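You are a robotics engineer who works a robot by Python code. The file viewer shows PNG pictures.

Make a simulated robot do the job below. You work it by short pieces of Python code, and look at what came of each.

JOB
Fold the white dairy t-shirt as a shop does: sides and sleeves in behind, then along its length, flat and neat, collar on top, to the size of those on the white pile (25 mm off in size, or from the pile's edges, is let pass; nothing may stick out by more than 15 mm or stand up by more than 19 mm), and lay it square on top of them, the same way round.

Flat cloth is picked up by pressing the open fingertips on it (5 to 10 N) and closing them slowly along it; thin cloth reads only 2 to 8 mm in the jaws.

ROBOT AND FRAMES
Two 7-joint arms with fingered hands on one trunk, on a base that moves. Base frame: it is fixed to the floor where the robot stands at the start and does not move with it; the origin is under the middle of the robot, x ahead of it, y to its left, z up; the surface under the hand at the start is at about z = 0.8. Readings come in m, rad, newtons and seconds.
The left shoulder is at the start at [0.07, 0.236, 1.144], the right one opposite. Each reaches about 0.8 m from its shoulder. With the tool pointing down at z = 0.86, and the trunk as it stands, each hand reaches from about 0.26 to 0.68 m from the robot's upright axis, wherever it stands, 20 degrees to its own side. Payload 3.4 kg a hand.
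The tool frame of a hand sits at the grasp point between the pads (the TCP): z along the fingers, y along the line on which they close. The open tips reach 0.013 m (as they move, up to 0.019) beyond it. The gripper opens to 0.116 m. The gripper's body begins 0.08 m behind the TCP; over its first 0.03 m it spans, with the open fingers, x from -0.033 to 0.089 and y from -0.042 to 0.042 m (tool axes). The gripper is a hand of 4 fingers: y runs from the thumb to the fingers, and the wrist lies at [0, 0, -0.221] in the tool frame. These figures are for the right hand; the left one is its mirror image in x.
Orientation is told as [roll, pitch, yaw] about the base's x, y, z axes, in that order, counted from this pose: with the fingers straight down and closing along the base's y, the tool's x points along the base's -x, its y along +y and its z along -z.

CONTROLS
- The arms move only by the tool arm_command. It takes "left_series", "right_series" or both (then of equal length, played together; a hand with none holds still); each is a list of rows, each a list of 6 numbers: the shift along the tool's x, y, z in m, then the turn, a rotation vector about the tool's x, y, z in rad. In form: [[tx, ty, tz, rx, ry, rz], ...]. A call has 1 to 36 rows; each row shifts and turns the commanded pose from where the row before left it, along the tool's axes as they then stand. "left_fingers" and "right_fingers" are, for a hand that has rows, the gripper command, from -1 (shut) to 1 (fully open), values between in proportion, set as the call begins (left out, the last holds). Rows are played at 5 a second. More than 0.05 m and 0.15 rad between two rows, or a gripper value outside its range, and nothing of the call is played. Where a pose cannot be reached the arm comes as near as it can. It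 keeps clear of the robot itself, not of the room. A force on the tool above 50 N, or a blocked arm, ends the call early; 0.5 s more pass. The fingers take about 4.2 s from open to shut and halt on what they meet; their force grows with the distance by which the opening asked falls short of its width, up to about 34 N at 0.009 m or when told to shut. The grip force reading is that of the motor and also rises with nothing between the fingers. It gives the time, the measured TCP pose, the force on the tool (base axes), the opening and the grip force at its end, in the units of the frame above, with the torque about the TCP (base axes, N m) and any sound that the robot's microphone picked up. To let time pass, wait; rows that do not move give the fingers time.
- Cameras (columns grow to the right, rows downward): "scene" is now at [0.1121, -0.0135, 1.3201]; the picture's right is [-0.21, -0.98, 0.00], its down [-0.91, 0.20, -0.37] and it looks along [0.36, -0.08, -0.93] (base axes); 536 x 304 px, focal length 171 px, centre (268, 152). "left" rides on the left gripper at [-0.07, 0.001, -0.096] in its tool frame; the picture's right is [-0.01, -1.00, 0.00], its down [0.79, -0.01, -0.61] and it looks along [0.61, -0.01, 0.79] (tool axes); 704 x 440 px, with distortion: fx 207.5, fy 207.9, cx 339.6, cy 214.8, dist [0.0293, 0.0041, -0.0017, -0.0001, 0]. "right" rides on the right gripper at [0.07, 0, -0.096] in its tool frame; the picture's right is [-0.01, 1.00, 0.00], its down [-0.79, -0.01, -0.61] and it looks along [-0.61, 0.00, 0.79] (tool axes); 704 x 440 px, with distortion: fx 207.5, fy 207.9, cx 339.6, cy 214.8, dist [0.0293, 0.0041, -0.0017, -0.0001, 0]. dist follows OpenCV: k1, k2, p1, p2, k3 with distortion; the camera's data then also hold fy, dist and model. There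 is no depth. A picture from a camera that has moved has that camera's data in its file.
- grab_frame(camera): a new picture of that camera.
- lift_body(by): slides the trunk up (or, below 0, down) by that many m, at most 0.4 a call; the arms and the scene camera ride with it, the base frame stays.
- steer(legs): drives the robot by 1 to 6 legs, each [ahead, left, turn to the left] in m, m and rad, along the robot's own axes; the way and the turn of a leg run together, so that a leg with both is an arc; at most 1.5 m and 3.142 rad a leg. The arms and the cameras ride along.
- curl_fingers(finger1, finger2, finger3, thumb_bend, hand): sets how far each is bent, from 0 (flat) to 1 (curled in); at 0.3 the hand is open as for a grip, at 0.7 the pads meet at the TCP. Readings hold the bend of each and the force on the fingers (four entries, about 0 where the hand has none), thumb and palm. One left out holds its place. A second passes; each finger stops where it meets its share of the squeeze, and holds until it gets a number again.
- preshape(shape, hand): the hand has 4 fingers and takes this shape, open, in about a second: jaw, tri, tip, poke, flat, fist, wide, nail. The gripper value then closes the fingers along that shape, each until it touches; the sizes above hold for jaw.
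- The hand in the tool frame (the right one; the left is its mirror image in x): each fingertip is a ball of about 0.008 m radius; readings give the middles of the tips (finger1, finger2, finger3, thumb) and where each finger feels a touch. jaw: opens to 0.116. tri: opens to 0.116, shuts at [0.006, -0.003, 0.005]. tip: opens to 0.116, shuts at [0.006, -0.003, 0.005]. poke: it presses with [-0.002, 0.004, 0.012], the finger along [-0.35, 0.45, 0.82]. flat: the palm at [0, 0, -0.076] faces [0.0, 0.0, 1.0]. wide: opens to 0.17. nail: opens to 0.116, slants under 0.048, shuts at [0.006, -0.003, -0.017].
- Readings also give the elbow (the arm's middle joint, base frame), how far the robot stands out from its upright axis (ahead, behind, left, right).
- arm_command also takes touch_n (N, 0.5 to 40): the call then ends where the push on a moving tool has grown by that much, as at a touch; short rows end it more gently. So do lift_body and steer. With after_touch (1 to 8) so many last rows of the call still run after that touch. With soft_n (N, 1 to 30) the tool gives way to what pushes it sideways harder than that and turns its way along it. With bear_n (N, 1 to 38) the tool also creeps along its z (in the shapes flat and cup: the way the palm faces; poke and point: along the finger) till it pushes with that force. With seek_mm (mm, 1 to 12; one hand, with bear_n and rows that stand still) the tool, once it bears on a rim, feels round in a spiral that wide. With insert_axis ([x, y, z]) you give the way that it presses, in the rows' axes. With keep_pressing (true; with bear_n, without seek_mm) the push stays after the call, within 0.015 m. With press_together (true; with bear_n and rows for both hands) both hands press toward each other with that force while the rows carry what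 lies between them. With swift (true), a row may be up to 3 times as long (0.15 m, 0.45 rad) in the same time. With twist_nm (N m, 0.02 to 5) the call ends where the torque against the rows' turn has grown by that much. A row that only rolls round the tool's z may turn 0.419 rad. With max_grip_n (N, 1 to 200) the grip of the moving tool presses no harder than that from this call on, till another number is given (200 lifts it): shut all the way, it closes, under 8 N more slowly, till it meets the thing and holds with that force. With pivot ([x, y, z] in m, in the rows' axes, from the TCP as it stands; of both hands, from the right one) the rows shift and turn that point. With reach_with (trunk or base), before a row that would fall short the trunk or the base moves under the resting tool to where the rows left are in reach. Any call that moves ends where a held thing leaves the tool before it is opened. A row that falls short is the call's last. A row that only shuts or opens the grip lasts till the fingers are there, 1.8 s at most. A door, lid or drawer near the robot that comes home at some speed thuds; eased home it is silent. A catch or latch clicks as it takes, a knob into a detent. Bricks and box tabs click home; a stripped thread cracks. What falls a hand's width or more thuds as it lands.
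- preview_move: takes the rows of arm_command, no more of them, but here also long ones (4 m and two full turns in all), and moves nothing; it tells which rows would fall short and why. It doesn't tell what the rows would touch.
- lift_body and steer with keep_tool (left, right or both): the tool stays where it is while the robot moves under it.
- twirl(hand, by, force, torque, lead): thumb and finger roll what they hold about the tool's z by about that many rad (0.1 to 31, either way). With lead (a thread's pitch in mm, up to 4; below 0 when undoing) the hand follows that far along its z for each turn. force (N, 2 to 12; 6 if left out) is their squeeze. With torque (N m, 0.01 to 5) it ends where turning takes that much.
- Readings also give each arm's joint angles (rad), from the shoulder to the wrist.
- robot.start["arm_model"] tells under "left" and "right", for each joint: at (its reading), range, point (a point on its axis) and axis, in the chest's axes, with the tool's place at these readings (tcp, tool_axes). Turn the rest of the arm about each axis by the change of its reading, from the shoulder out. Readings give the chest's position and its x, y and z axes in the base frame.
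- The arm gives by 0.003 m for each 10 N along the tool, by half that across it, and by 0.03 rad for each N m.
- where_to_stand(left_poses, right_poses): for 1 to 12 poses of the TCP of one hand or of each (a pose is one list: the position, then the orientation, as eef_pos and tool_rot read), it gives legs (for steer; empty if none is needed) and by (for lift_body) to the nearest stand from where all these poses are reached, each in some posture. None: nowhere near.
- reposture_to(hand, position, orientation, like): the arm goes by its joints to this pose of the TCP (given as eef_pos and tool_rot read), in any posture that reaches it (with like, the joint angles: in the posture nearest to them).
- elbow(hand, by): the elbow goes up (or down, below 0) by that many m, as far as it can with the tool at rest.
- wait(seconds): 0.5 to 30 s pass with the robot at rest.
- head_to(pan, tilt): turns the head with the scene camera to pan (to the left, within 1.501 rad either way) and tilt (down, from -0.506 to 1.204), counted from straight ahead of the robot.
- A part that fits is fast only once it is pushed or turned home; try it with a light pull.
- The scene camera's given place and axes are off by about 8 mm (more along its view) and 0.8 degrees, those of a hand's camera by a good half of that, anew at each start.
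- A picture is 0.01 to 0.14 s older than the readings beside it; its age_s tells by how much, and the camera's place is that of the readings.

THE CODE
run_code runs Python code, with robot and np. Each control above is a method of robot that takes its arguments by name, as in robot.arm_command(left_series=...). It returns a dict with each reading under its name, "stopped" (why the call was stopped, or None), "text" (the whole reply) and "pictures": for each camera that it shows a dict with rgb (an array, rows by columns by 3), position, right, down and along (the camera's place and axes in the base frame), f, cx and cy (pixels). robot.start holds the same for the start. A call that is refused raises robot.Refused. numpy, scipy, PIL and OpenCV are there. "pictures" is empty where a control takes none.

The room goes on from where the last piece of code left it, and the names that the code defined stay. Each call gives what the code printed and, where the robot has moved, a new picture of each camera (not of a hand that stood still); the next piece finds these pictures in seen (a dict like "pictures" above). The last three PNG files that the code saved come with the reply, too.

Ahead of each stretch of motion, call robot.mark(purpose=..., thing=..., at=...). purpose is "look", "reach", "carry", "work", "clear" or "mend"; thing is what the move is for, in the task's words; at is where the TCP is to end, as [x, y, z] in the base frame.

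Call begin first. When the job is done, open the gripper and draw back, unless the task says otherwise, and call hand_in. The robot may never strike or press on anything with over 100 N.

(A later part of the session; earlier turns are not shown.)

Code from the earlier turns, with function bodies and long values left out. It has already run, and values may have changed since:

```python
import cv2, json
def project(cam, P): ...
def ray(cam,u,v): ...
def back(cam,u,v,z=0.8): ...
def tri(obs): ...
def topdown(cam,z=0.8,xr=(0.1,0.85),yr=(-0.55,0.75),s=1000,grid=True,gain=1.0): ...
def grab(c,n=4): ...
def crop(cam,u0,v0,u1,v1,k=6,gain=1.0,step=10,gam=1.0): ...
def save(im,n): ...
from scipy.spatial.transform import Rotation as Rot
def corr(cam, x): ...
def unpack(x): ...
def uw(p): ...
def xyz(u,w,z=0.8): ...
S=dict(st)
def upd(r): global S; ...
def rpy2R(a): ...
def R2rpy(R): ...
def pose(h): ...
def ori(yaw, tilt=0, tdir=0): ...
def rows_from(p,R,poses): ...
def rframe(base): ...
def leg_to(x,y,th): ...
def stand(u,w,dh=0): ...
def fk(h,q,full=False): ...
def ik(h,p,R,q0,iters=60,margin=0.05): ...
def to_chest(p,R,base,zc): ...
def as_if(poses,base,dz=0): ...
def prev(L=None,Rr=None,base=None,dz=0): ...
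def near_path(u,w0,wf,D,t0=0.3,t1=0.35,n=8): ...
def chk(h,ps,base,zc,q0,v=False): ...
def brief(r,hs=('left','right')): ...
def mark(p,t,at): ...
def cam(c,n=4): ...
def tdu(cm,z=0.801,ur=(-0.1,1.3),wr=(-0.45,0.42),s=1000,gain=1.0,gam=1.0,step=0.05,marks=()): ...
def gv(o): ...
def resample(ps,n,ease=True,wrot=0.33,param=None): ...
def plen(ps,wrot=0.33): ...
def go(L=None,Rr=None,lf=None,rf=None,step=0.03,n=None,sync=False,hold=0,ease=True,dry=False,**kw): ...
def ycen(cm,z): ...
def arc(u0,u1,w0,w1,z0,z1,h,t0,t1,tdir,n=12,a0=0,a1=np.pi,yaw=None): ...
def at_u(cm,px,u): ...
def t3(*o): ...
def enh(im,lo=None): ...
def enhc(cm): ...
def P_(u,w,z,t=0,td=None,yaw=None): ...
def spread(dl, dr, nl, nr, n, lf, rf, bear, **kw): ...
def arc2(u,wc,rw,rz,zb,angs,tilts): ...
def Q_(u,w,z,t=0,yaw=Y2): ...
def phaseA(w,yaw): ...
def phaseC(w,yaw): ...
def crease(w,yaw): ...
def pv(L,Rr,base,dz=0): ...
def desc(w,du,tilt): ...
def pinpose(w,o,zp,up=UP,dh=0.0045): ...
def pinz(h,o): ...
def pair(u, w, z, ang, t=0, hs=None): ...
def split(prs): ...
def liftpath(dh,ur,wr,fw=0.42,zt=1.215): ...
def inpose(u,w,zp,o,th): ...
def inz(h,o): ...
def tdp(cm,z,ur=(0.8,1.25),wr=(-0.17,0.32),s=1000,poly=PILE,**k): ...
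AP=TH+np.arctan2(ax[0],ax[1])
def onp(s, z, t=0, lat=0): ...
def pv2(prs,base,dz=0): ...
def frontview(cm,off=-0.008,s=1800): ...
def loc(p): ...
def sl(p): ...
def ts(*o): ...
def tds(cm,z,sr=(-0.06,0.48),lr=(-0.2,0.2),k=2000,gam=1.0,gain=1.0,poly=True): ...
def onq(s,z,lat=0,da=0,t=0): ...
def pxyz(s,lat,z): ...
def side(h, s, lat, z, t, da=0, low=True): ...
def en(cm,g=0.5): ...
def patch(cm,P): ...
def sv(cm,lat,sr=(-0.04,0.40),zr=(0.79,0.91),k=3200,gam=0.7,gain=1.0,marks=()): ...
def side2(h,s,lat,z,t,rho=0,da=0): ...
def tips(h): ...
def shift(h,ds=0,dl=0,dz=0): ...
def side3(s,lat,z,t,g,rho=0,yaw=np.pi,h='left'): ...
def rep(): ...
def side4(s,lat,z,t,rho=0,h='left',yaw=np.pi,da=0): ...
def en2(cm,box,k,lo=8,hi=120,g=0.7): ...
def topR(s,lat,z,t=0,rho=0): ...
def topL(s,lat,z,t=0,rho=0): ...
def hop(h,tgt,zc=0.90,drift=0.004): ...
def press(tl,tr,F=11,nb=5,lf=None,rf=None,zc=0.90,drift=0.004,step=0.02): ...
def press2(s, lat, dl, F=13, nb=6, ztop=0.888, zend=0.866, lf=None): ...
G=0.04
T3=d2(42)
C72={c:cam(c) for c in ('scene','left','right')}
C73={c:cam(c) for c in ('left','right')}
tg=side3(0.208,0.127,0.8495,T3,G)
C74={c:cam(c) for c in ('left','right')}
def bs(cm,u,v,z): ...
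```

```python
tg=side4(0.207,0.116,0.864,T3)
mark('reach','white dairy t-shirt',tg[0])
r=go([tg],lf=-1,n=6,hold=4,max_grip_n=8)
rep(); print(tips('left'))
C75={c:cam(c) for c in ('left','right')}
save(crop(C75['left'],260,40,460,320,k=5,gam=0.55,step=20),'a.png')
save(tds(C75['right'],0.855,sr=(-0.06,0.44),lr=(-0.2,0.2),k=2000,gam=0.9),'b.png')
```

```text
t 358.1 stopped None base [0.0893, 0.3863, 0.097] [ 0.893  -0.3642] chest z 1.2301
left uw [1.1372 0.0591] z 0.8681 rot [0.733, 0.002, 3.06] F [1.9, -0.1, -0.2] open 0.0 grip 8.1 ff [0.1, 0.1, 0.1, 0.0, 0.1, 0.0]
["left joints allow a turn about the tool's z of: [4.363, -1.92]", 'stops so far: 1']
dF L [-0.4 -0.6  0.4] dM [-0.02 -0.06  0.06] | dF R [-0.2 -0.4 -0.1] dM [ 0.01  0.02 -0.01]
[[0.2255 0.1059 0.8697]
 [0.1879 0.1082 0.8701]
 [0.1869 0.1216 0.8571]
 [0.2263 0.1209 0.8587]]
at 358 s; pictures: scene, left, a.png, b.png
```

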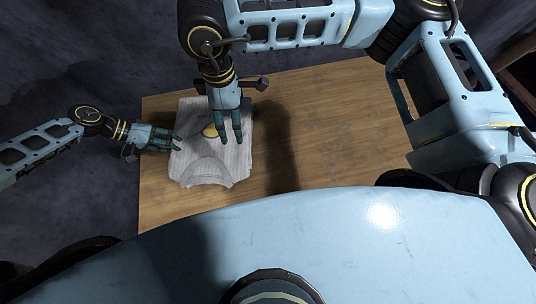

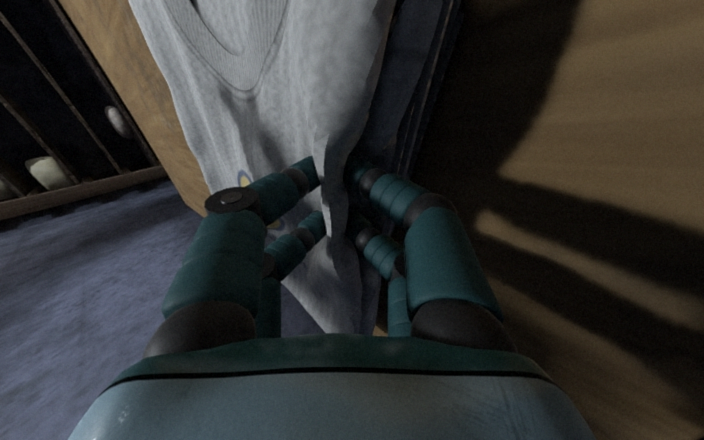

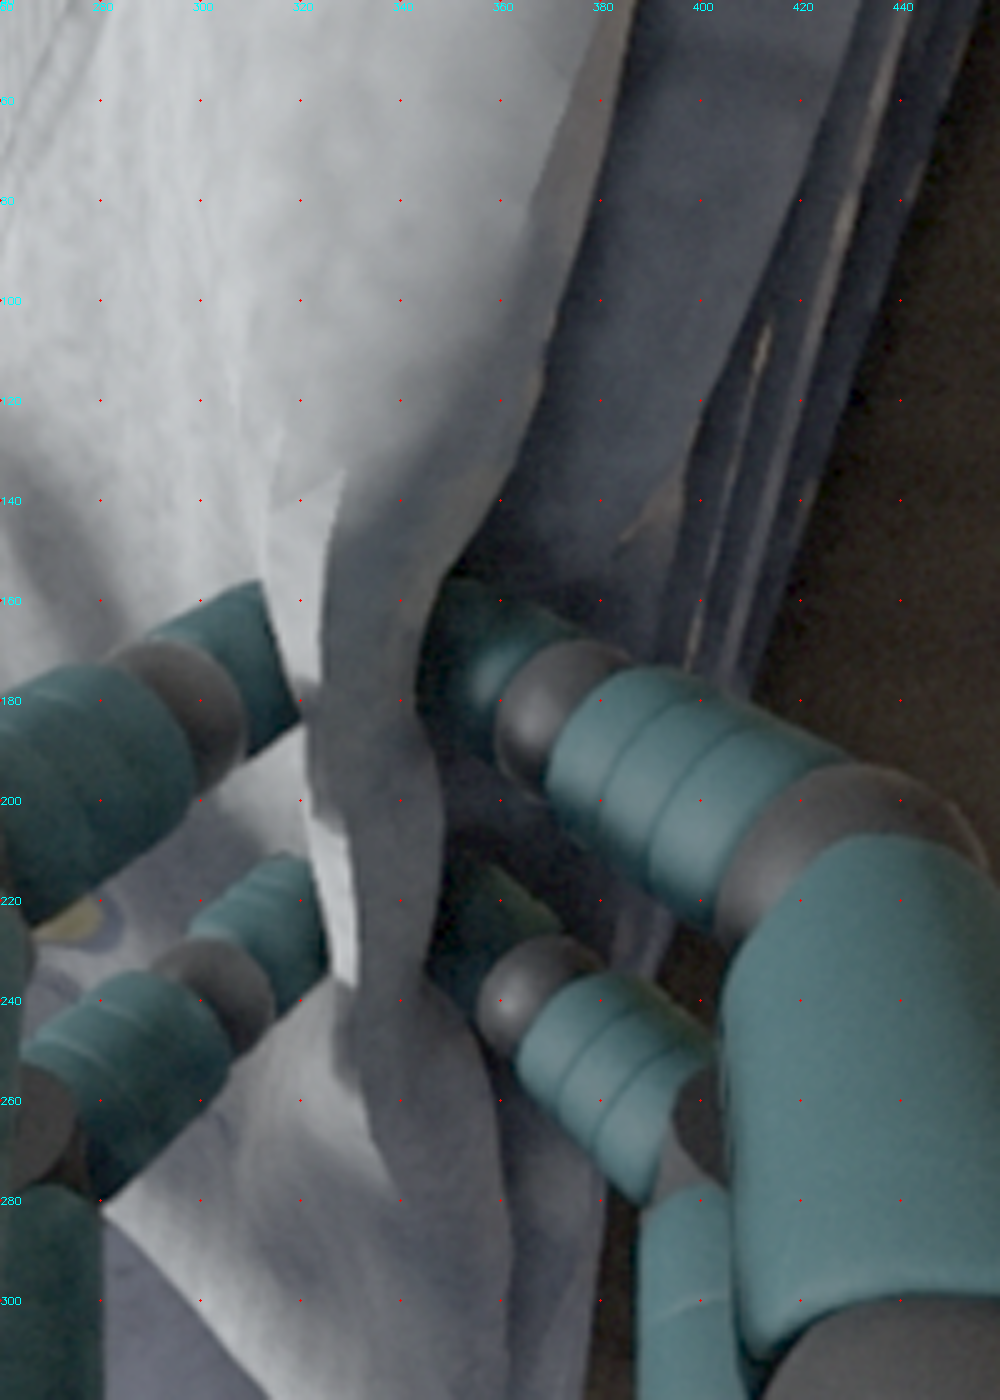

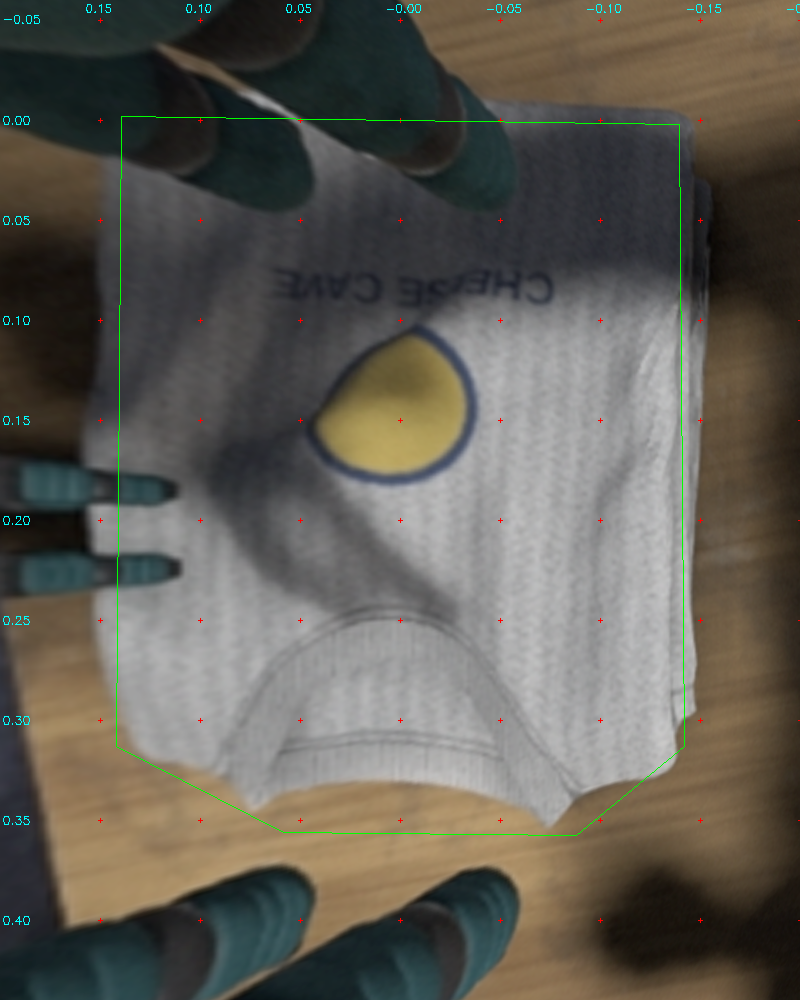

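```python
cL=C75['left']; cR=C75['right']
pl=np.array(sl(cL['position'])); pr=np.array(sl(cR['position'])); print(pl,pr)
for (u,v) in [(322,195),(335,200),(348,200),(345,160),(326,160),(360,130),(372,100),(385,50),(358,260),(362,300)]:
    a=np.array(sl(back(cL,u,v,0.855)))
    out=[]
    for z in (0.86,0.865,0.87,0.875,0.88,0.885):
        q=pl+(a-pl)*(pl[2]-z)/(pl[2]-0.855)
        app=pr+(q-pr)*(pr[2]-0.855)/(pr[2]-z)
        out.append('z%.3f s%.3f l%.3f app%.3f'%(z,q[0],q[1],app[1]))
    print((u,v),' | '.join(out))
save(np.hstack([tds(c['right'],0.855,sr=(0.0,0.36),lr=(0.02,0.18),k=3000,gam=0.8) for c in (C72,C74,C75)]),'a.png')
```

```text
[0.2751 0.1817 0.9399] [ 0.2095 -0.1819  1.1329]
(322, 195) z0.860 s0.202 l0.095 app0.100 | z0.865 s0.206 l0.101 app0.111 | z0.870 s0.211 l0.106 app0.123 | z0.875 s0.215 l0.112 app0.134 | z0.880 s0.220 l0.117 app0.147 | z0.885 s0.225 l0.122 app0.159
(335, 200) z0.860 s0.203 l0.107 app0.112 | z0.865 s0.207 l0.112 app0.123 | z0.870 s0.212 l0.116 app0.133 | z0.875 s0.216 l0.121 app0.145 | z0.880 s0.221 l0.126 app0.156 | z0.885 s0.226 l0.130 app0.168
(348, 200) z0.860 s0.208 l0.118 app0.123 | z0.865 s0.212 l0.122 app0.133 | z0.870 s0.216 l0.126 app0.143 | z0.875 s0.220 l0.130 app0.154 | z0.880 s0.225 l0.134 app0.165 | z0.885 s0.229 l0.138 app0.176
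(345, 160) z0.860 s0.231 l0.115 app0.120 | z0.865 s0.234 l0.119 app0.130 | z0.870 s0.237 l0.123 app0.140 | z0.875 s0.240 l0.127 app0.151 | z0.880 s0.242 l0.131 app0.162 | z0.885 s0.245 l0.136 app0.174
(326, 160) z0.860 s0.227 l0.100 app0.105 | z0.865 s0.230 l0.105 app0.116 | z0.870 s0.233 l0.110 app0.127 | z0.875 s0.236 l0.116 app0.139 | z0.880 s0.239 l0.121 app0.151 | z0.885 s0.242 l0.126 app0.163
(360, 130) z0.860 s0.248 l0.123 app0.129 | z0.865 s0.250 l0.127 app0.138 | z0.870 s0.251 l0.130 app0.148 | z0.875 s0.253 l0.134 app0.159 | z0.880 s0.255 l0.138 app0.169 | z0.885 s0.256 l0.141 app0.181
(372, 100) z0.860 s0.260 l0.128 app0.134 | z0.865 s0.261 l0.131 app0.143 | z0.870 s0.262 l0.135 app0.153 | z0.875 s0.263 l0.138 app0.163 | z0.880 s0.264 l0.141 app0.173 | z0.885 s0.265 l0.145 app0.184
(385, 50) z0.860 s0.276 l0.131 app0.137 | z0.865 s0.276 l0.135 app0.146 | z0.870 s0.276 l0.138 app0.156 | z0.875 s0.275 l0.141 app0.166 | z0.880 s0.275 l0.144 app0.176 | z0.885 s0.275 l0.147 app0.187
(358, 260) z0.860 s0.163 l0.128 app0.134 | z0.865 s0.170 l0.132 app0.143 | z0.870 s0.177 l0.135 app0.153 | z0.875 s0.184 l0.138 app0.163 | z0.880 s0.191 l0.142 app0.174 | z0.885 s0.198 l0.145 app0.185
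(362, 300) z0.860 s0.120 l0.136 app0.141 | z0.865 s0.130 l0.138 app0.150 | z0.870 s0.140 l0.141 app0.160 | z0.875 s0.150 l0.144 app0.170 | z0.880 s0.159 l0.147 app0.180 | z0.885 s0.169 l0.150 app0.190
at 358 s; pictures: a.png
```

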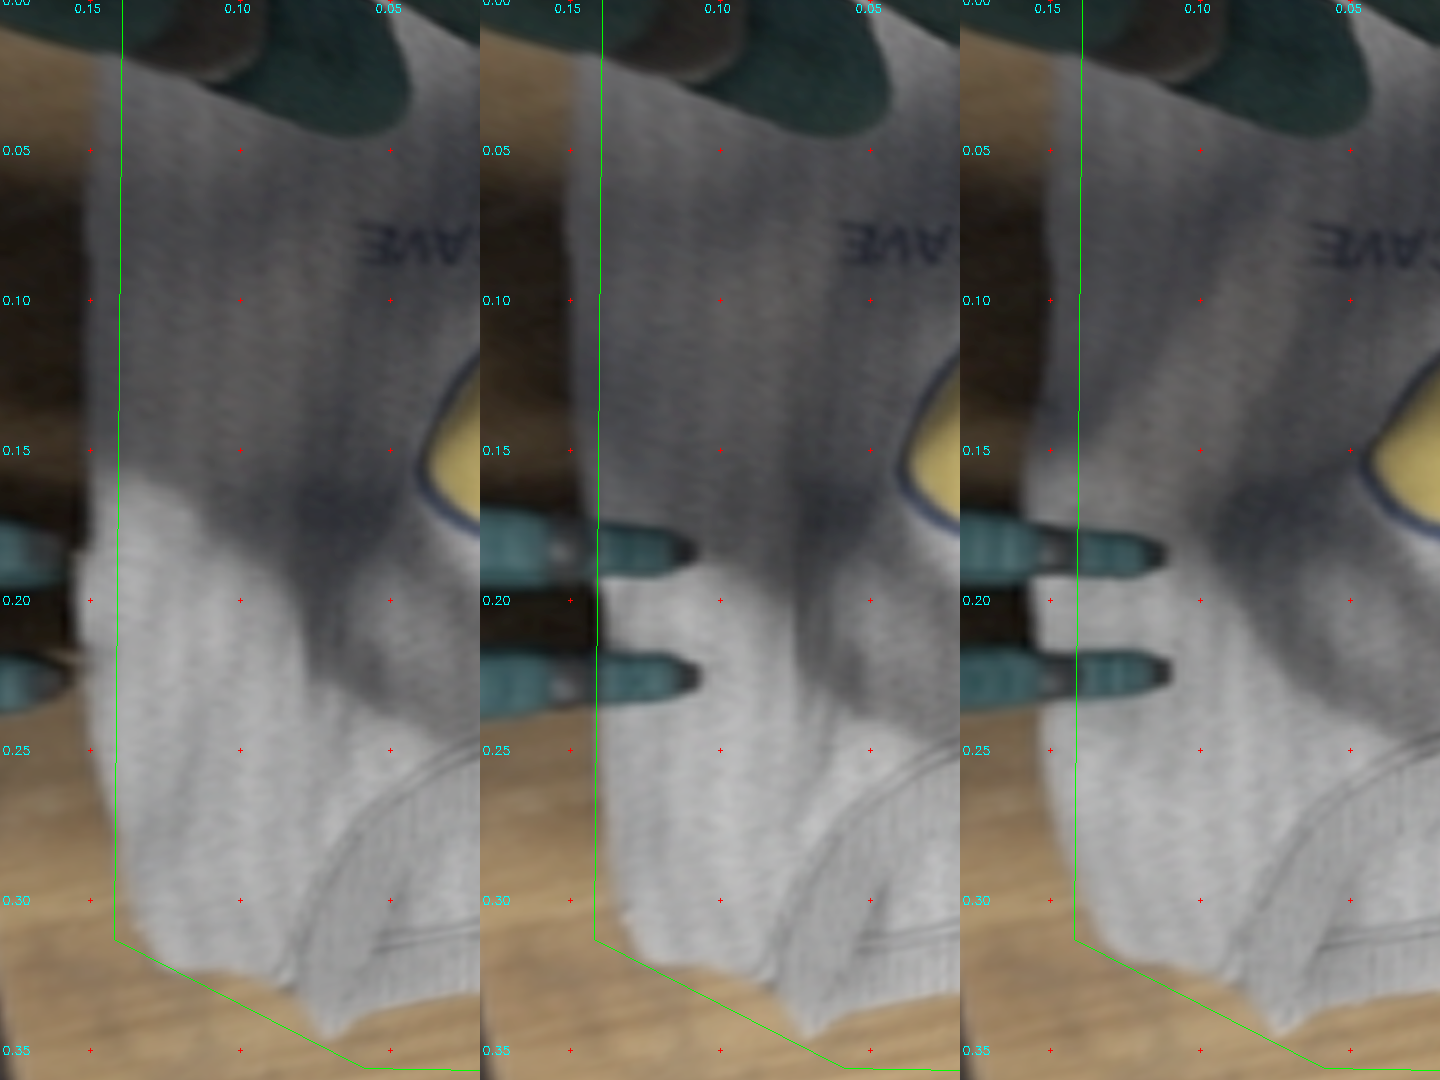

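```python
T4=np.radians(55)
tg=side4(0.207,0.118,0.8635,T4)
r=go([tg,side3(0.207,0.165,0.858,T4,0.016)],dry=True,n=10)
mark('work','white dairy t-shirt',tg[0])
r=go([tg],n=4)
print(tips('left'))
tg=side3(0.207,0.124,0.857,T4,0.016)
tg2=side3(0.207,0.168,0.857,T4,0.016)
mark('clear','white dairy t-shirt',tg2[0])
r=go([tg],lf=gv(0.016),n=4,max_grip_n=200)
print(tips('left'))
r=go([tg2],n=6)
print(tips('left'))
C76={c:cam(c) for c in ('left','right')}
save(crop(C76['left'],240,40,440,320,k=5,gam=0.55,step=20),'a.png')
save(tds(C76['right'],0.855,sr=(-0.06,0.44),lr=(-0.2,0.2),k=2000,gam=0.9),'b.png')
save(sv(C76['left'],0.135,gam=0.55),'c.png')
```

```text
10 every row is in reach
t 359.3 stopped None base [0.0893, 0.3863, 0.097] [ 0.893  -0.3642] chest z 1.2301
left uw [1.1405 0.0608] z 0.8663 rot [0.963, -0.003, 3.058] F [1.9, 0.7, -0.5] open 0.0 grip 8.1 ff [0.0, 0.0, 0.1, 0.0, 0.0, 0.0]
["left joints allow a turn about the tool's z of: [4.189, -1.92]", 'stops so far: 1']
[[0.2245 0.1102 0.8709]
 [0.1871 0.1109 0.872 ]
 [0.186  0.1226 0.8549]
 [0.2249 0.1229 0.857 ]]
t 360.8 stopped None base [0.0893, 0.3863, 0.097] [ 0.893  -0.3642] chest z 1.2301
left uw [1.1375 0.0582] z 0.8719 rot [0.962, -0.004, 3.06] F [2.4, 1.2, -0.8] open 0.0145 grip 3.2 ff [0.0, 0.0, 0.1, 0.0, 0.1, 0.0]
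["left joints allow a turn about the tool's z of: [4.189, -1.92]", 'stops so far: 1']
[[0.2267 0.1108 0.8783]
 [0.1893 0.11   0.8794]
 [0.1892 0.1219 0.8623]
 [0.226  0.1232 0.8606]]
t 362.6 stopped None base [0.0893, 0.3863, 0.097] [ 0.893  -0.3642] chest z 1.2301
left uw [1.1796 0.0676] z 0.8733 rot [0.965, 0.005, 3.06] F [2.9, 0.6, -0.8] open 0.013 grip 0.3 ff [0.0, 0.1, 0.0, 0.0, 0.0, 0.0]
["left joints allow a turn about the tool's z of: [4.189, -2.094]", 'stops so far: 1']
[[0.2263 0.151  0.8816]
 [0.1891 0.1519 0.8817]
 [0.1887 0.1657 0.8607]
 [0.2255 0.1663 0.8605]]
at 363 s; pictures: scene, left, a.png, b.png, c.png
```

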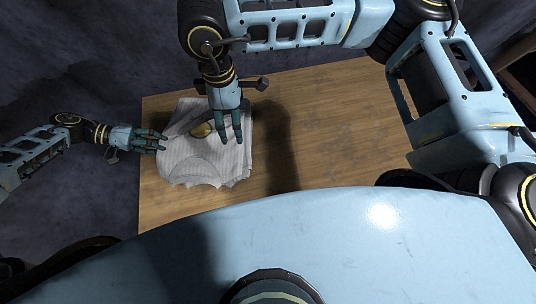

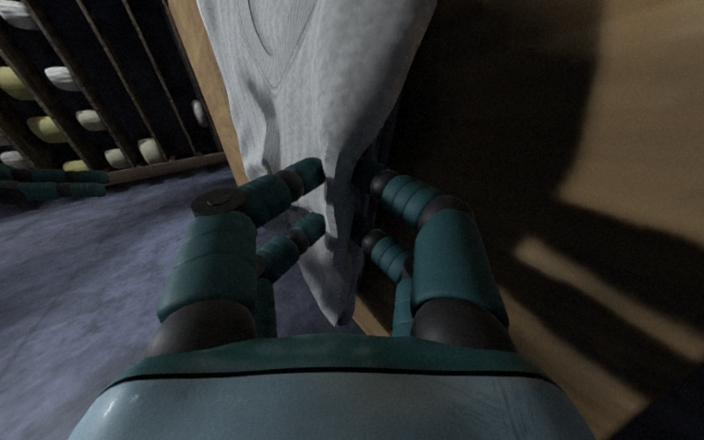

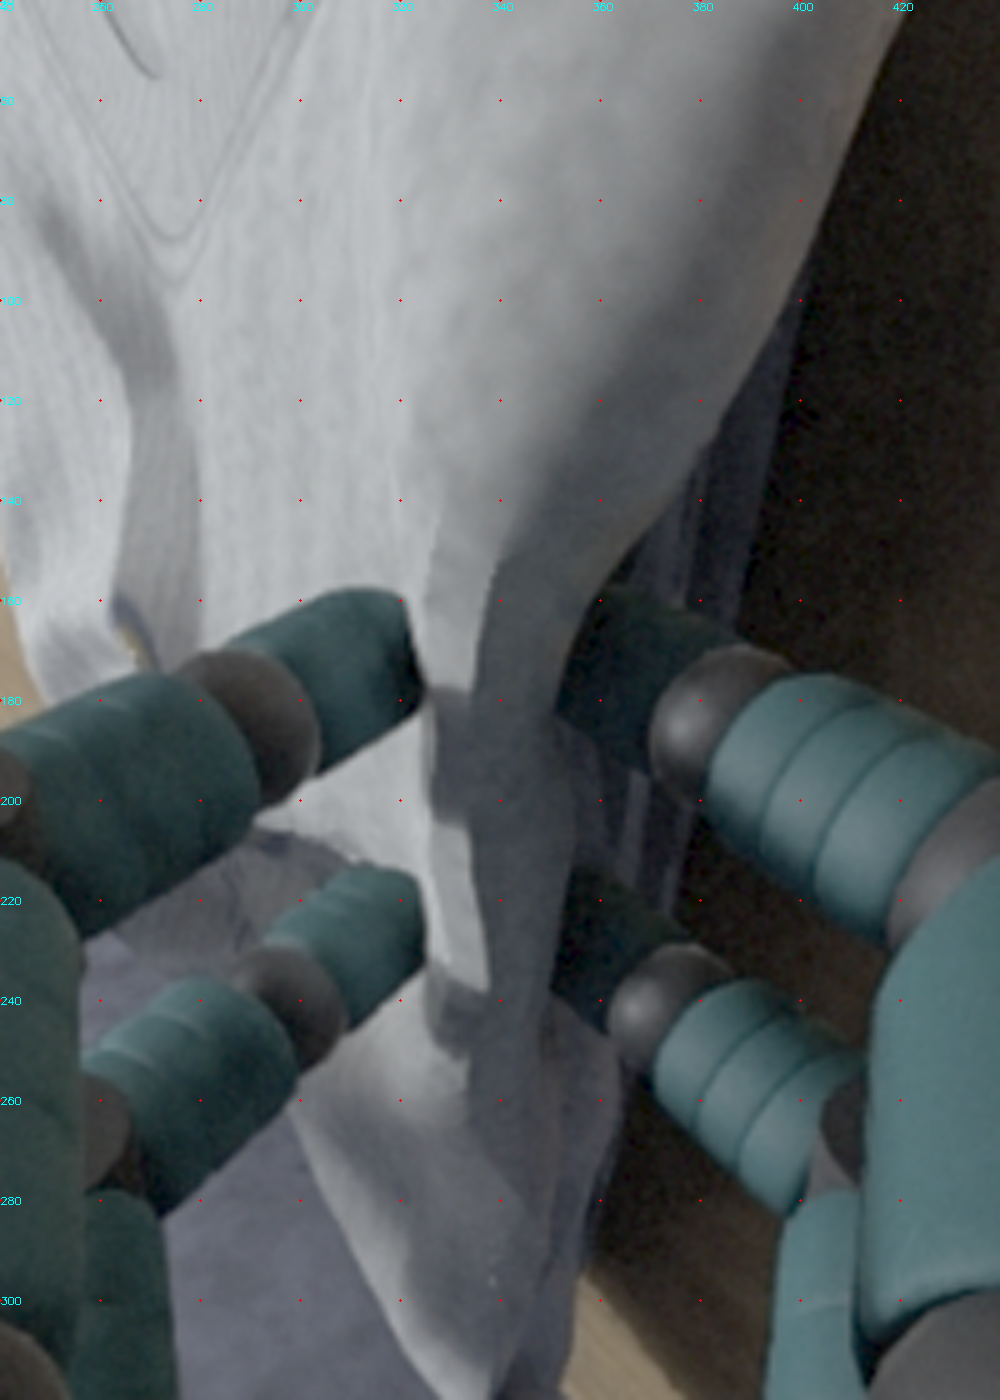

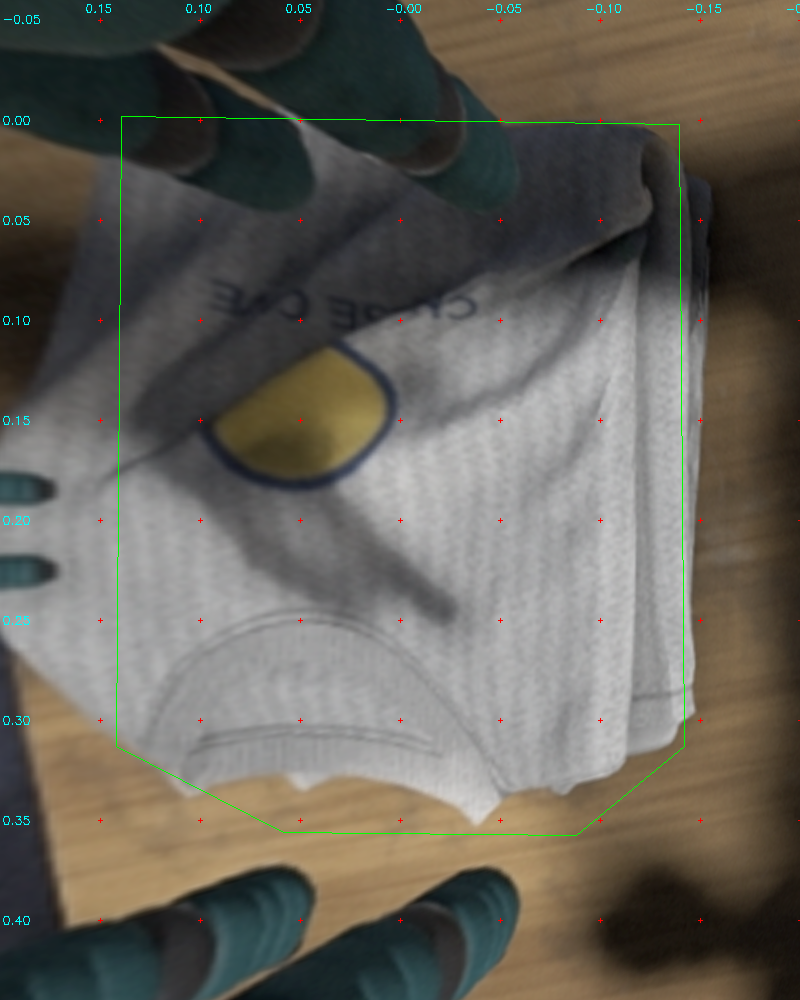

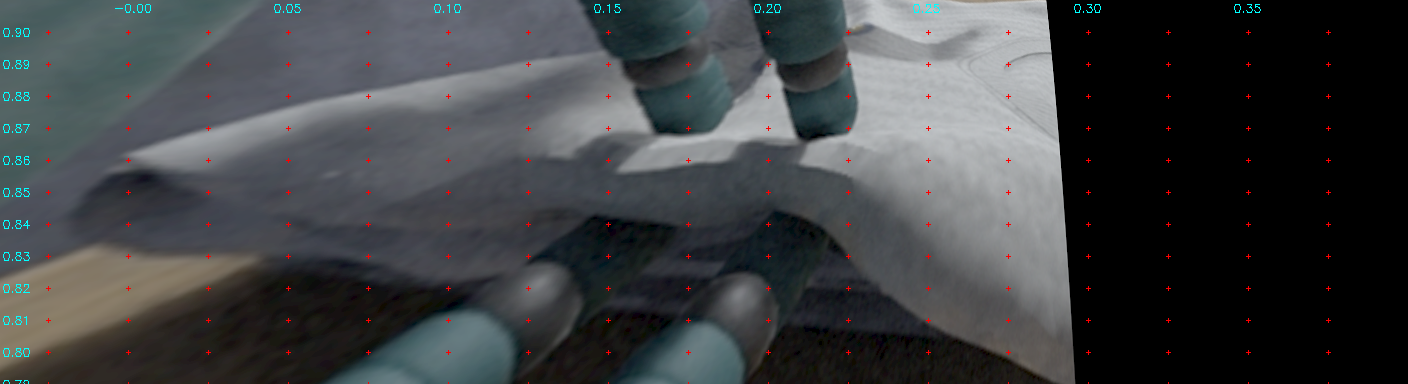

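```python
print('chest',sl(np.array(S['chest_position'])) if 'chest_position' in S else [k for k in S])
C76['scene']=cam('scene')
save(tds(C76['right'],0.86,sr=(-0.04,0.40),lr=(-0.19,0.22),k=3000,gam=0.8),'a.png')
save(tds(C76['scene'],0.86,sr=(-0.04,0.40),lr=(-0.19,0.22),k=3000,gam=1.0),'b.png')
save(tds(C72['scene'],0.86,sr=(-0.04,0.40),lr=(-0.19,0.22),k=3000,gam=1.0),'c.png')
```

```text
chest ['stopped', 'text', 't', 'left_eef_pos', 'left_tool_rot', 'left_wrist_force', 'left_moment', 'left_opening', 'left_grip_force', 'left_shape', 'left_bend', 'left_finger forces', 'left_fingertips', 'left_joint angles', 'left_elbow', 'right_eef_pos', 'right_tool_rot', 'right_wrist_force', 'right_moment', 'right_opening', 'right_grip_force', 'right_shape', 'right_bend', 'right_finger forces', 'right_fingertips', 'right_joint angles', 'right_elbow', 'trunk travel left (down, up)', 'robot x, y, heading', 'stands out', 'chest position', 'chest axes', 'head pan, tilt', 'pictures', 'arm_model', "left joints allow a turn about the tool's z of", "right joints allow a turn about the tool's z of", 'left_mean force', 'right_mean force', 'left_still pressing with', 'right_still pressing with', 'cut short', 'stops so far', 'stopped in leg 1', 'stopped in row 5 (right hand)']
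at 364 s; pictures: a.png, b.png, c.png
```

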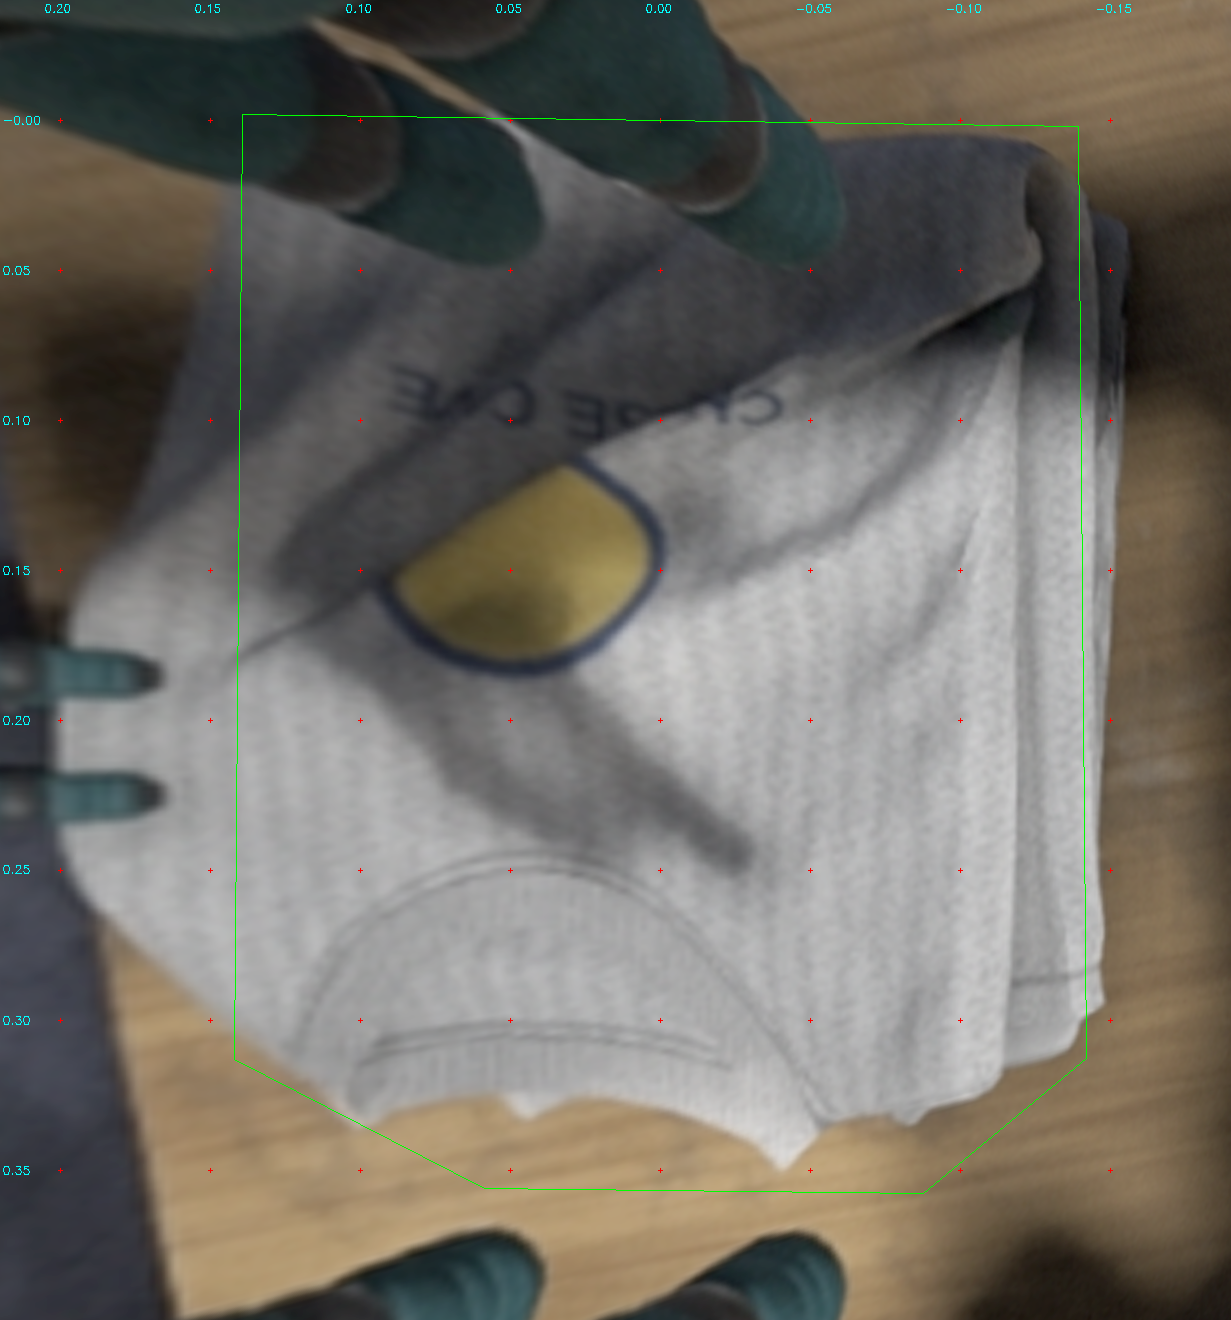

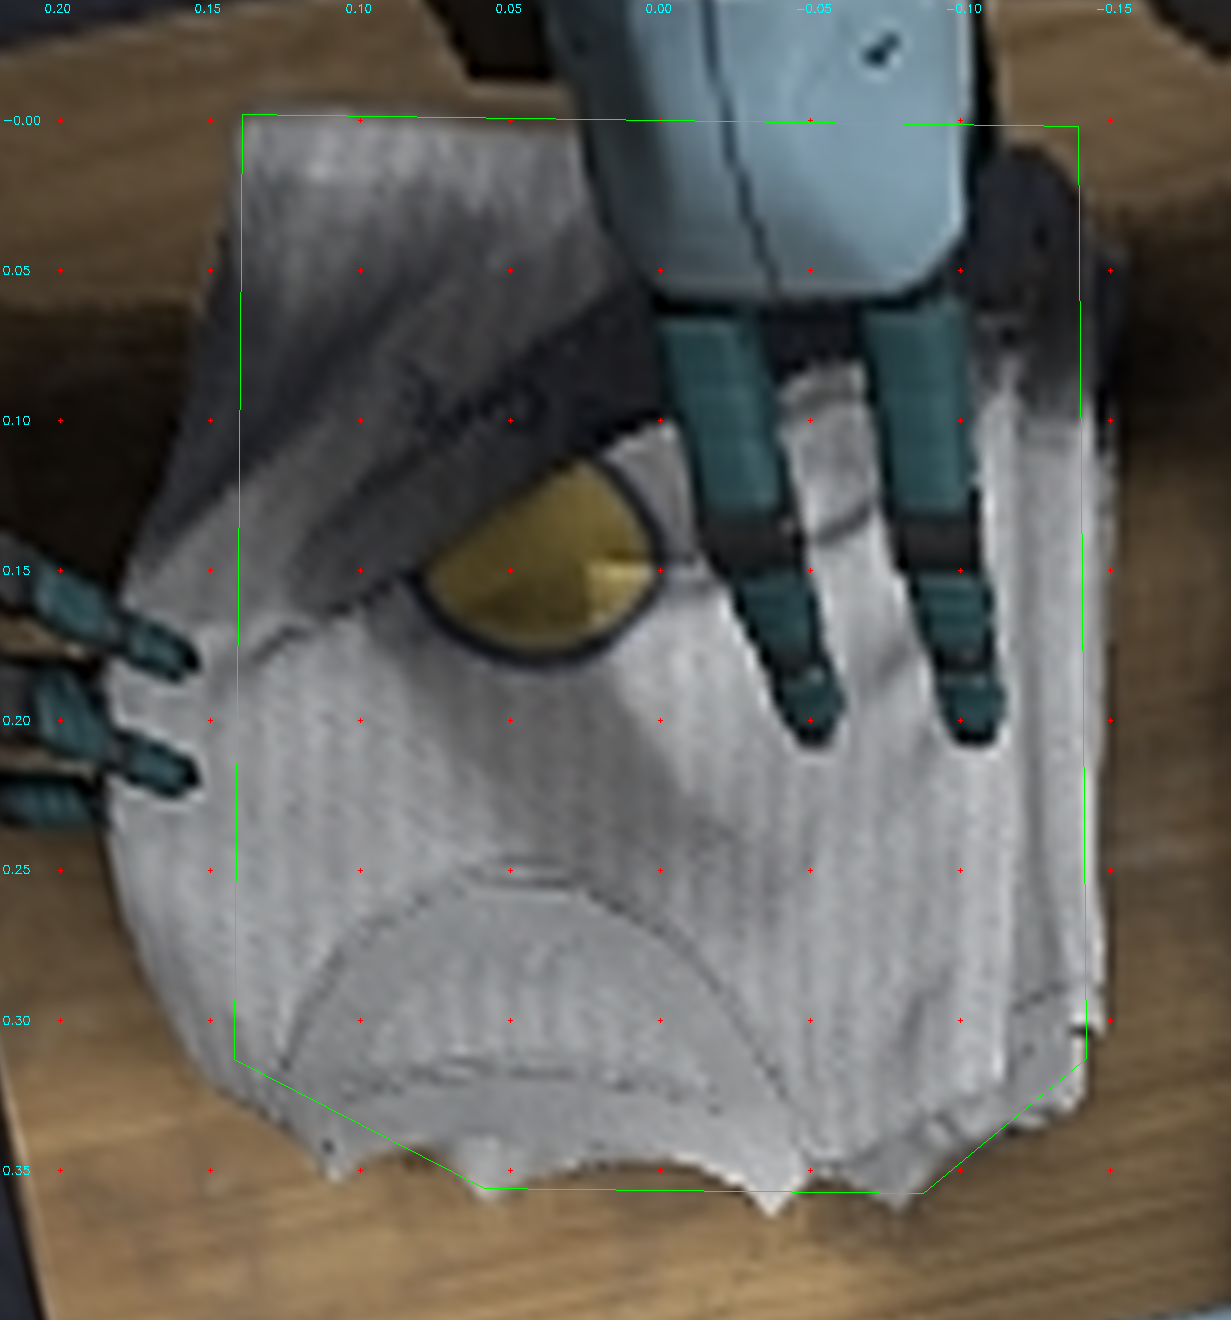

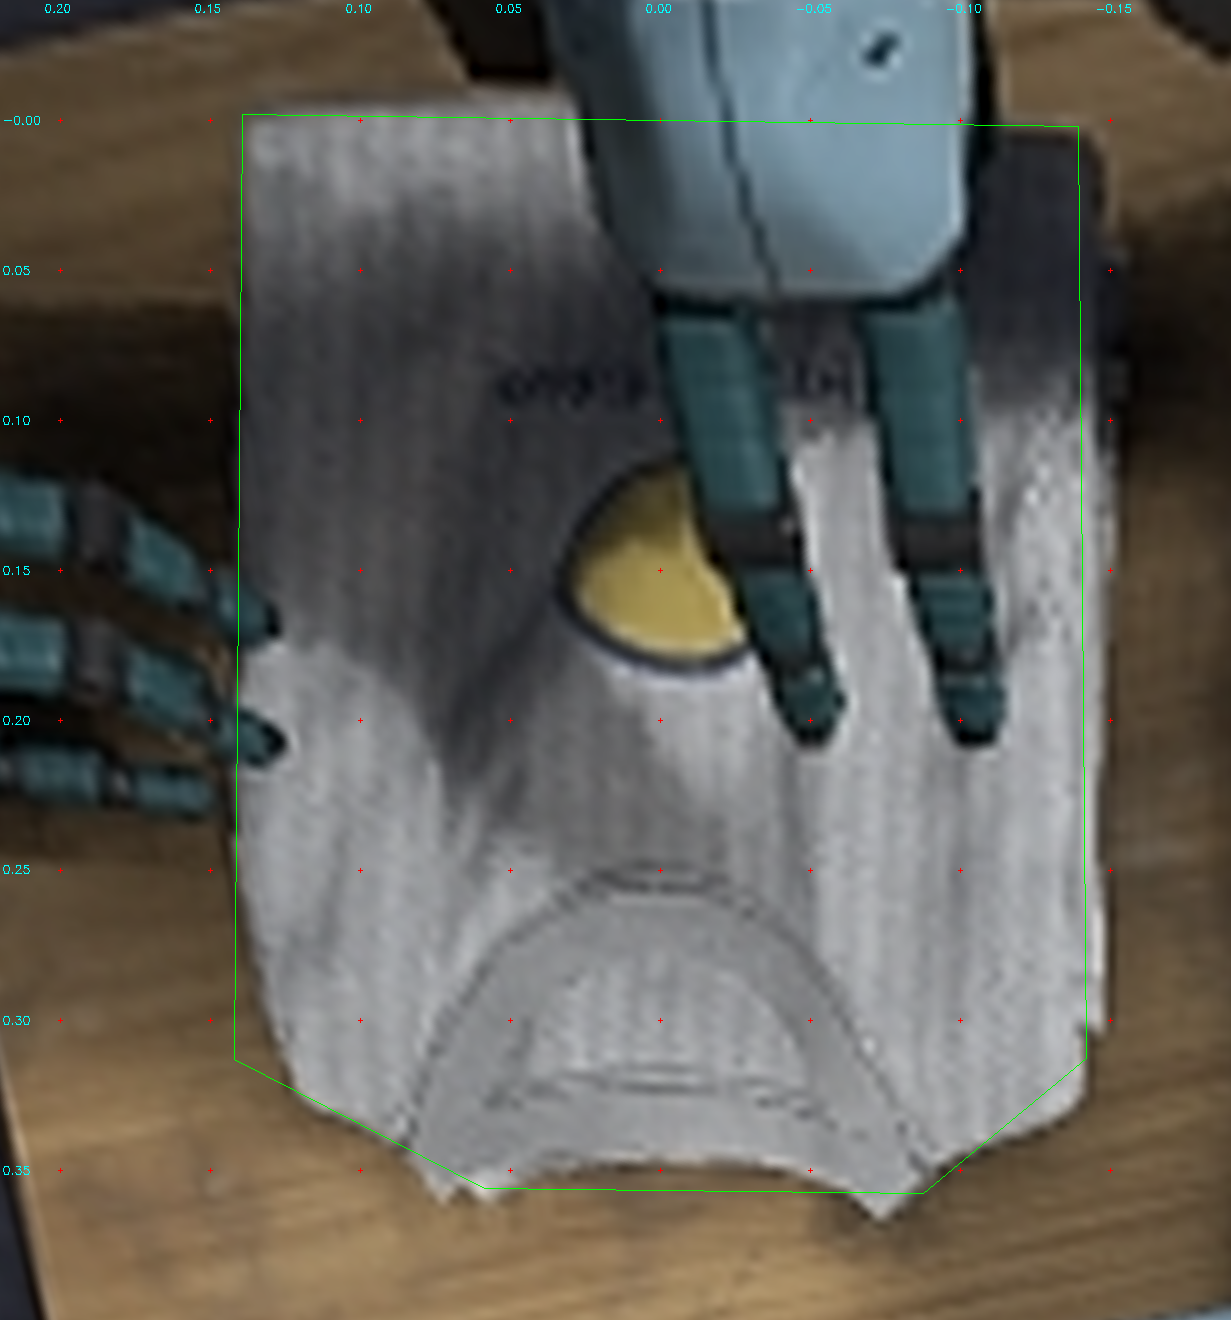

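```python
print('chest',sl(np.array(S['chest position'])),'base',sl(np.r_[S['robot x, y, heading'][:2],0]),'scene cam',sl(C76['scene']['position']), S['stands out'])
def tri2(c1,a1,c2,a2,z=0.86):
    o=[]
    for c,a in ((c1,a1),(c2,a2)):
        uv=project(c,pxyz(a[0],a[1],z)[None])[0]; o.append((c,uv[0],uv[1]))
    return ts(*o)
for nm,a,b in (('R tip',(0.3495,-0.041),(0.365,-0.037)),('R neck seam',(0.334,-0.056),(0.349,-0.052)),('R shoulder',(0.319,-0.113),(0.324,-0.113)),('L tip',(0.336,0.099),(0.353,0.108)),('pile L tip',(0.333,0.044),(0.358,0.057)),('pile R tip',(0.335,-0.083),(0.362,-0.080)),('neck mid',(0.325,0.022),(0.346,0.02))):
    print(nm,tri2(C76['right'],a,C76['scene'],b))
def nearR(s,lat,z,t,da=0,roll=0,ref=(0,0,0.005)):
    R=ori(AP+da+np.pi/2,t,AP+da)
    R=R@Rot.from_rotvec([0,0,roll]).as_matrix()
    return pxyz(s,lat,z)-R@np.array(ref),R
for t in (35,45,55):
  for da in (0,20,40):
    p=nearR(0.35,-0.02,0.845,np.radians(t),np.radians(da))
    r=robot.preview_move(right_series=rows_from(*pose('right'),resample([pose('right'),nearR(0.38,-0.03,0.90,np.radians(t),np.radians(da)),p],14)))
    print(t,da,[l for l in r['text'].split('\n') if 'fingertips' not in l][:3])
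```

```text
chest [ 0.5704 -0.2023  1.2301] base [ 0.5726 -0.2054  0.    ] scene cam [ 0.4605 -0.1935  1.4164] [0.51, 0.26, 0.54, 0.33]
R tip (array([ 0.361 , -0.0302,  0.8378]), array([0.0006, 0.0006]))
R neck seam (array([ 0.3444, -0.0459,  0.8374]), array([0.0003, 0.0003]))
R shoulder (array([ 0.3221, -0.1115,  0.8525]), array([0.0004, 0.0004]))
L tip (array([0.3476, 0.1223, 0.8359]), array([0.0013, 0.0013]))
pile L tip (array([0.3505, 0.075 , 0.8216]), array([0.0007, 0.0007]))
pile R tip (array([ 0.3542, -0.0698,  0.8187]), array([0.0018, 0.0018]))
neck mid (array([0.3376, 0.0353, 0.834 ]), array([0.0056, 0.0056]))
35 0 ["right hand would fall short: row 8, 9, 10, 11 (row 8: the arm would meet the robot's body; short by 0.008 m and 0.017 rad; no clear posture reaches the last pose from here; it does with the base 0.071 m ahead and 0.071 to the left; it does with the tool turned by [0.209, -0.017, 0.157] rad about the base axes; with reach_with the robot looks for a place from which the rows are in reach)"]
35 20 ["right hand would fall short: row 8, 9, 10, 11 (row 8: the arm would meet the robot's body; short by 0.008 m and 0.017 rad; another posture of the arm reaches the last pose; with reach_with the robot looks for a place from which the rows are in reach)"]
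35 40 ["right hand would fall short: row 9, 10, 11 (row 9: the arm would meet the robot's body; short by 0.018 m and 0.07 rad; another posture of the arm reaches the last pose; with reach_with the robot looks for a place from which the rows are in reach)"]
45 0 ["right hand would fall short: row 8, 9, 10, 11 (row 8: the arm would meet the robot's body; short by 0.023 m and 0.07 rad; no clear posture reaches the last pose from here; it does with the base 0.071 m ahead and 0.071 to the left; it does with the tool turned by [0.14, 0.175, 0.122] rad about the base axes; with reach_with the robot looks for a place from which the rows are in reach)"]
45 20 ["right hand would fall short: row 8, 9, 10, 11 (row 8: the arm would meet the robot's body; short by 0.021 m and 0.07 rad; another posture of the arm reaches the last pose; with reach_with the robot looks for a place from which the rows are in reach)"]
45 40 ["right hand would fall short: row 8, 9, 10, 11 (row 8: the arm would meet the robot's body; short by 0.01 m and 0.035 rad; another posture of the arm reaches the last pose; with reach_with the robot looks for a place from which the rows are in reach)"]
55 0 ["right hand would fall short: row 7, 8, 9, 10, 11 (row 7: the arm would meet the robot's body; short by 0.005 m and 0.017 rad; no clear posture reaches the last pose from here; it does with the base 0.071 m ahead and 0.071 to the left; it does with the tool turned by [0.157, -0.017, 0.209] rad about the base axes; with reach_with the robot looks for a place from which the rows are in reach)"]
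55 20 ["right hand would fall short: row 7, 8, 9, 10, 11 (row 7: the arm would meet the robot's body; short by 0.005 m and 0.017 rad; another posture of the arm reaches the last pose; with reach_with the robot looks for a place from which the rows are in reach)"]
55 40 ["right hand would fall short: row 8, 9, 10, 11, 12 (row 8: the arm would meet the robot's body; short by 0.023 m and 0.122 rad; another posture of the arm reaches the last pose; with reach_with the robot looks for a place from which the rows are in reach)"]
at 364 s; pictures: scene
```

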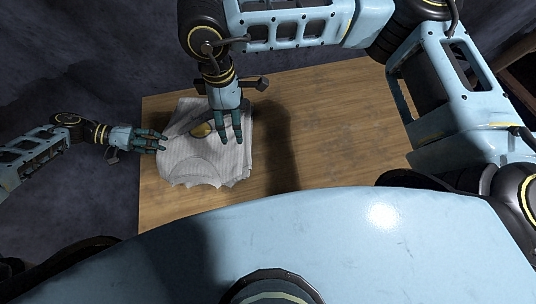

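```python
def prevR(ps,n=14):
    r=robot.preview_move(right_series=rows_from(*pose('right'),resample([pose('right')]+ps,n,False)))
    return [l for l in r['text'].split('\n') if 'fingertips' not in l][0][:230]
print(S['right_joint angles'],sl(np.array(S['right_elbow'])),S['trunk travel left (down, up)'])
for t in (0,15,30):
  for rho in (0,15,30):
    p=side2('right',0.345,-0.065,0.842,np.radians(t),np.radians(rho))
    print('side2',t,rho,sl(p[0]+p[1]@[0,0,-0.221]),prevR([(p[0]+[0,0,0.05],p[1]),p]))
for t in (35,50,60):
  for da in (55,70,85):
    p=nearR(0.345,-0.05,0.845,np.radians(t),np.radians(da))
    print('near',t,da,sl(p[0]+p[1]@[0,0,-0.221]),prevR([(p[0]+[0,0,0.05],p[1]),p]))
```

```text
[1.625, 0.267, -1.522, 1.833, -1.506, 1.611, 1.747] [ 0.1881 -0.4201  1.246 ] [-0.736, 0.204]
side2 0 0 [ 0.345 -0.046  1.068] every row is in reach
side2 0 15 [ 0.4035 -0.046   1.0603] every row is in reach
side2 0 30 [ 0.458  -0.046   1.0377] right hand would fall short: row 11, 12, 13, 14 (row 11: the arm would meet the robot's body; short by 0.019 m and 0.052 rad; another posture of the arm reaches the last pose; with reach_with the robot looks for a place from which
side2 15 0 [ 0.345  -0.1051  1.0652] every row is in reach
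side2 15 15 [ 0.4028 -0.1051  1.0576] every row is in reach
side2 15 30 [ 0.4566 -0.1051  1.0353] right hand would fall short: row 10, 11, 12, 13, 14 (row 10: the arm would meet the robot's body; short by 0.009 m and 0.017 rad; another posture of the arm reaches the last pose; with reach_with the robot looks for a place from w
side2 30 0 [ 0.345  -0.1615  1.0472] every row is in reach
side2 30 15 [ 0.3981 -0.1615  1.0402] every row is in reach
side2 30 30 [ 0.4476 -0.1615  1.0197] right hand would fall short: row 10, 11, 12, 13, 14 (row 10: the arm would meet the robot's body; short by 0.007 m and 0.017 rad; another posture of the arm reaches the last pose; with reach_with the robot looks for a place from w
near 35 55 [ 0.4194 -0.1562  1.0301] right hand would fall short: row 12, 13, 14 (row 12: the arm would meet the robot's body; short by 0.006 m and 0.035 rad; another posture of the arm reaches the last pose; with reach_with the robot looks for a place from which the
near 35 70 [ 0.3893 -0.1718  1.0301] every row is in reach
near 35 85 [ 0.3563 -0.1791  1.0301] every row is in reach
near 50 55 [ 0.4443 -0.1918  0.9903] right hand would fall short: row 10, 11, 12, 13, 14 (row 10: the arm would meet the robot's body; short by 0.007 m and 0.052 rad; another posture of the arm reaches the last pose; with reach_with the robot looks for a place from w
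near 50 70 [ 0.4042 -0.2127  0.9903] right hand would fall short: row 12, 13, 14 (row 12: joint 5 at its end (1 is at the shoulder); short by 0.015 m and 0.105 rad; another posture of the arm reaches the last pose; with reach_with the robot looks for a place from whi
near 50 85 [ 0.3601 -0.2225  0.9903] every row is in reach
near 60 55 [ 0.4573 -0.2103  0.958 ] right hand would fall short: row 9, 10, 11, 12, 13, 14 (row 9: the arm would meet the robot's body; short by 0.007 m and 0.052 rad; another posture of the arm reaches the last pose; with reach_with the robot looks for a place from
near 60 70 [ 0.4119 -0.2339  0.958 ] right hand would fall short: row 10, 11, 12, 13, 14 (row 10: joint 5 at its end (1 is at the shoulder); short by 0.006 m and 0.052 rad; another posture of the arm reaches the last pose; with reach_with the robot looks for a place 
near 60 85 [ 0.3621 -0.245   0.958 ] right hand would fall short: row 10, 11, 12, 13, 14 (row 10: joint 5 at its end (1 is at the shoulder); short by 0.007 m and 0.052 rad; another posture of the arm reaches the last pose; with reach_with the robot looks for a place
at 364 s; pictures: scene
```

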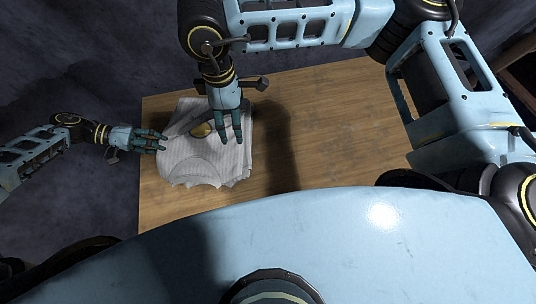

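```python
RHO=np.radians(15)
hov=side2('right',0.344,-0.036,0.868,0,RHO)
fin=side2('right',0.340,-0.078,0.86,0,RHO)
print(prevR([hov,side2('right',0.344,-0.036,0.84,0,RHO),fin],20))
mark('mend','white dairy t-shirt',hov[0])
r=go(None,[side2('right',0.33,-0.05,0.93,0,RHO*0.8),hov],rf=gv(0.03),n=14,hold=2)
FR0=np.array(S['right_mean force']); MR0=np.array(S['right_moment'])
print(tips('right'))
C77={c:cam(c) for c in ('left','right','scene')}
save(cv2.resize(en(C77['right'],0.7),None,fx=2,fy=2,interpolation=cv2.INTER_CUBIC),'a.png')
save(tds(C77['right'],0.84,sr=(0.2,0.42),lr=(-0.16,0.12),k=4000,gam=0.8),'b.png')
```

```text
every row is in reach
t 367.0 stopped None base [0.0893, 0.3863, 0.097] [ 0.893  -0.3642] chest z 1.2292
right uw [ 1.0309 -0.1032] z 0.8716 rot [-0.267, 0.01, 1.489] F [0.2, -0.1, 0.9] open 0.029 grip 0.0 ff [0.0, 0.0, 0.0, 0.0, 0.0, 0.0]
["right joints allow a turn about the tool's z of: [1.047, -5.236]", 'stops so far: 1']
[[ 0.3649 -0.0366  0.8608]
 [ 0.3657  0.0009  0.8598]
 [ 0.321   0.001   0.872 ]
 [ 0.3214 -0.0359  0.8735]]
at 367 s; pictures: scene, right, a.png, b.png
```

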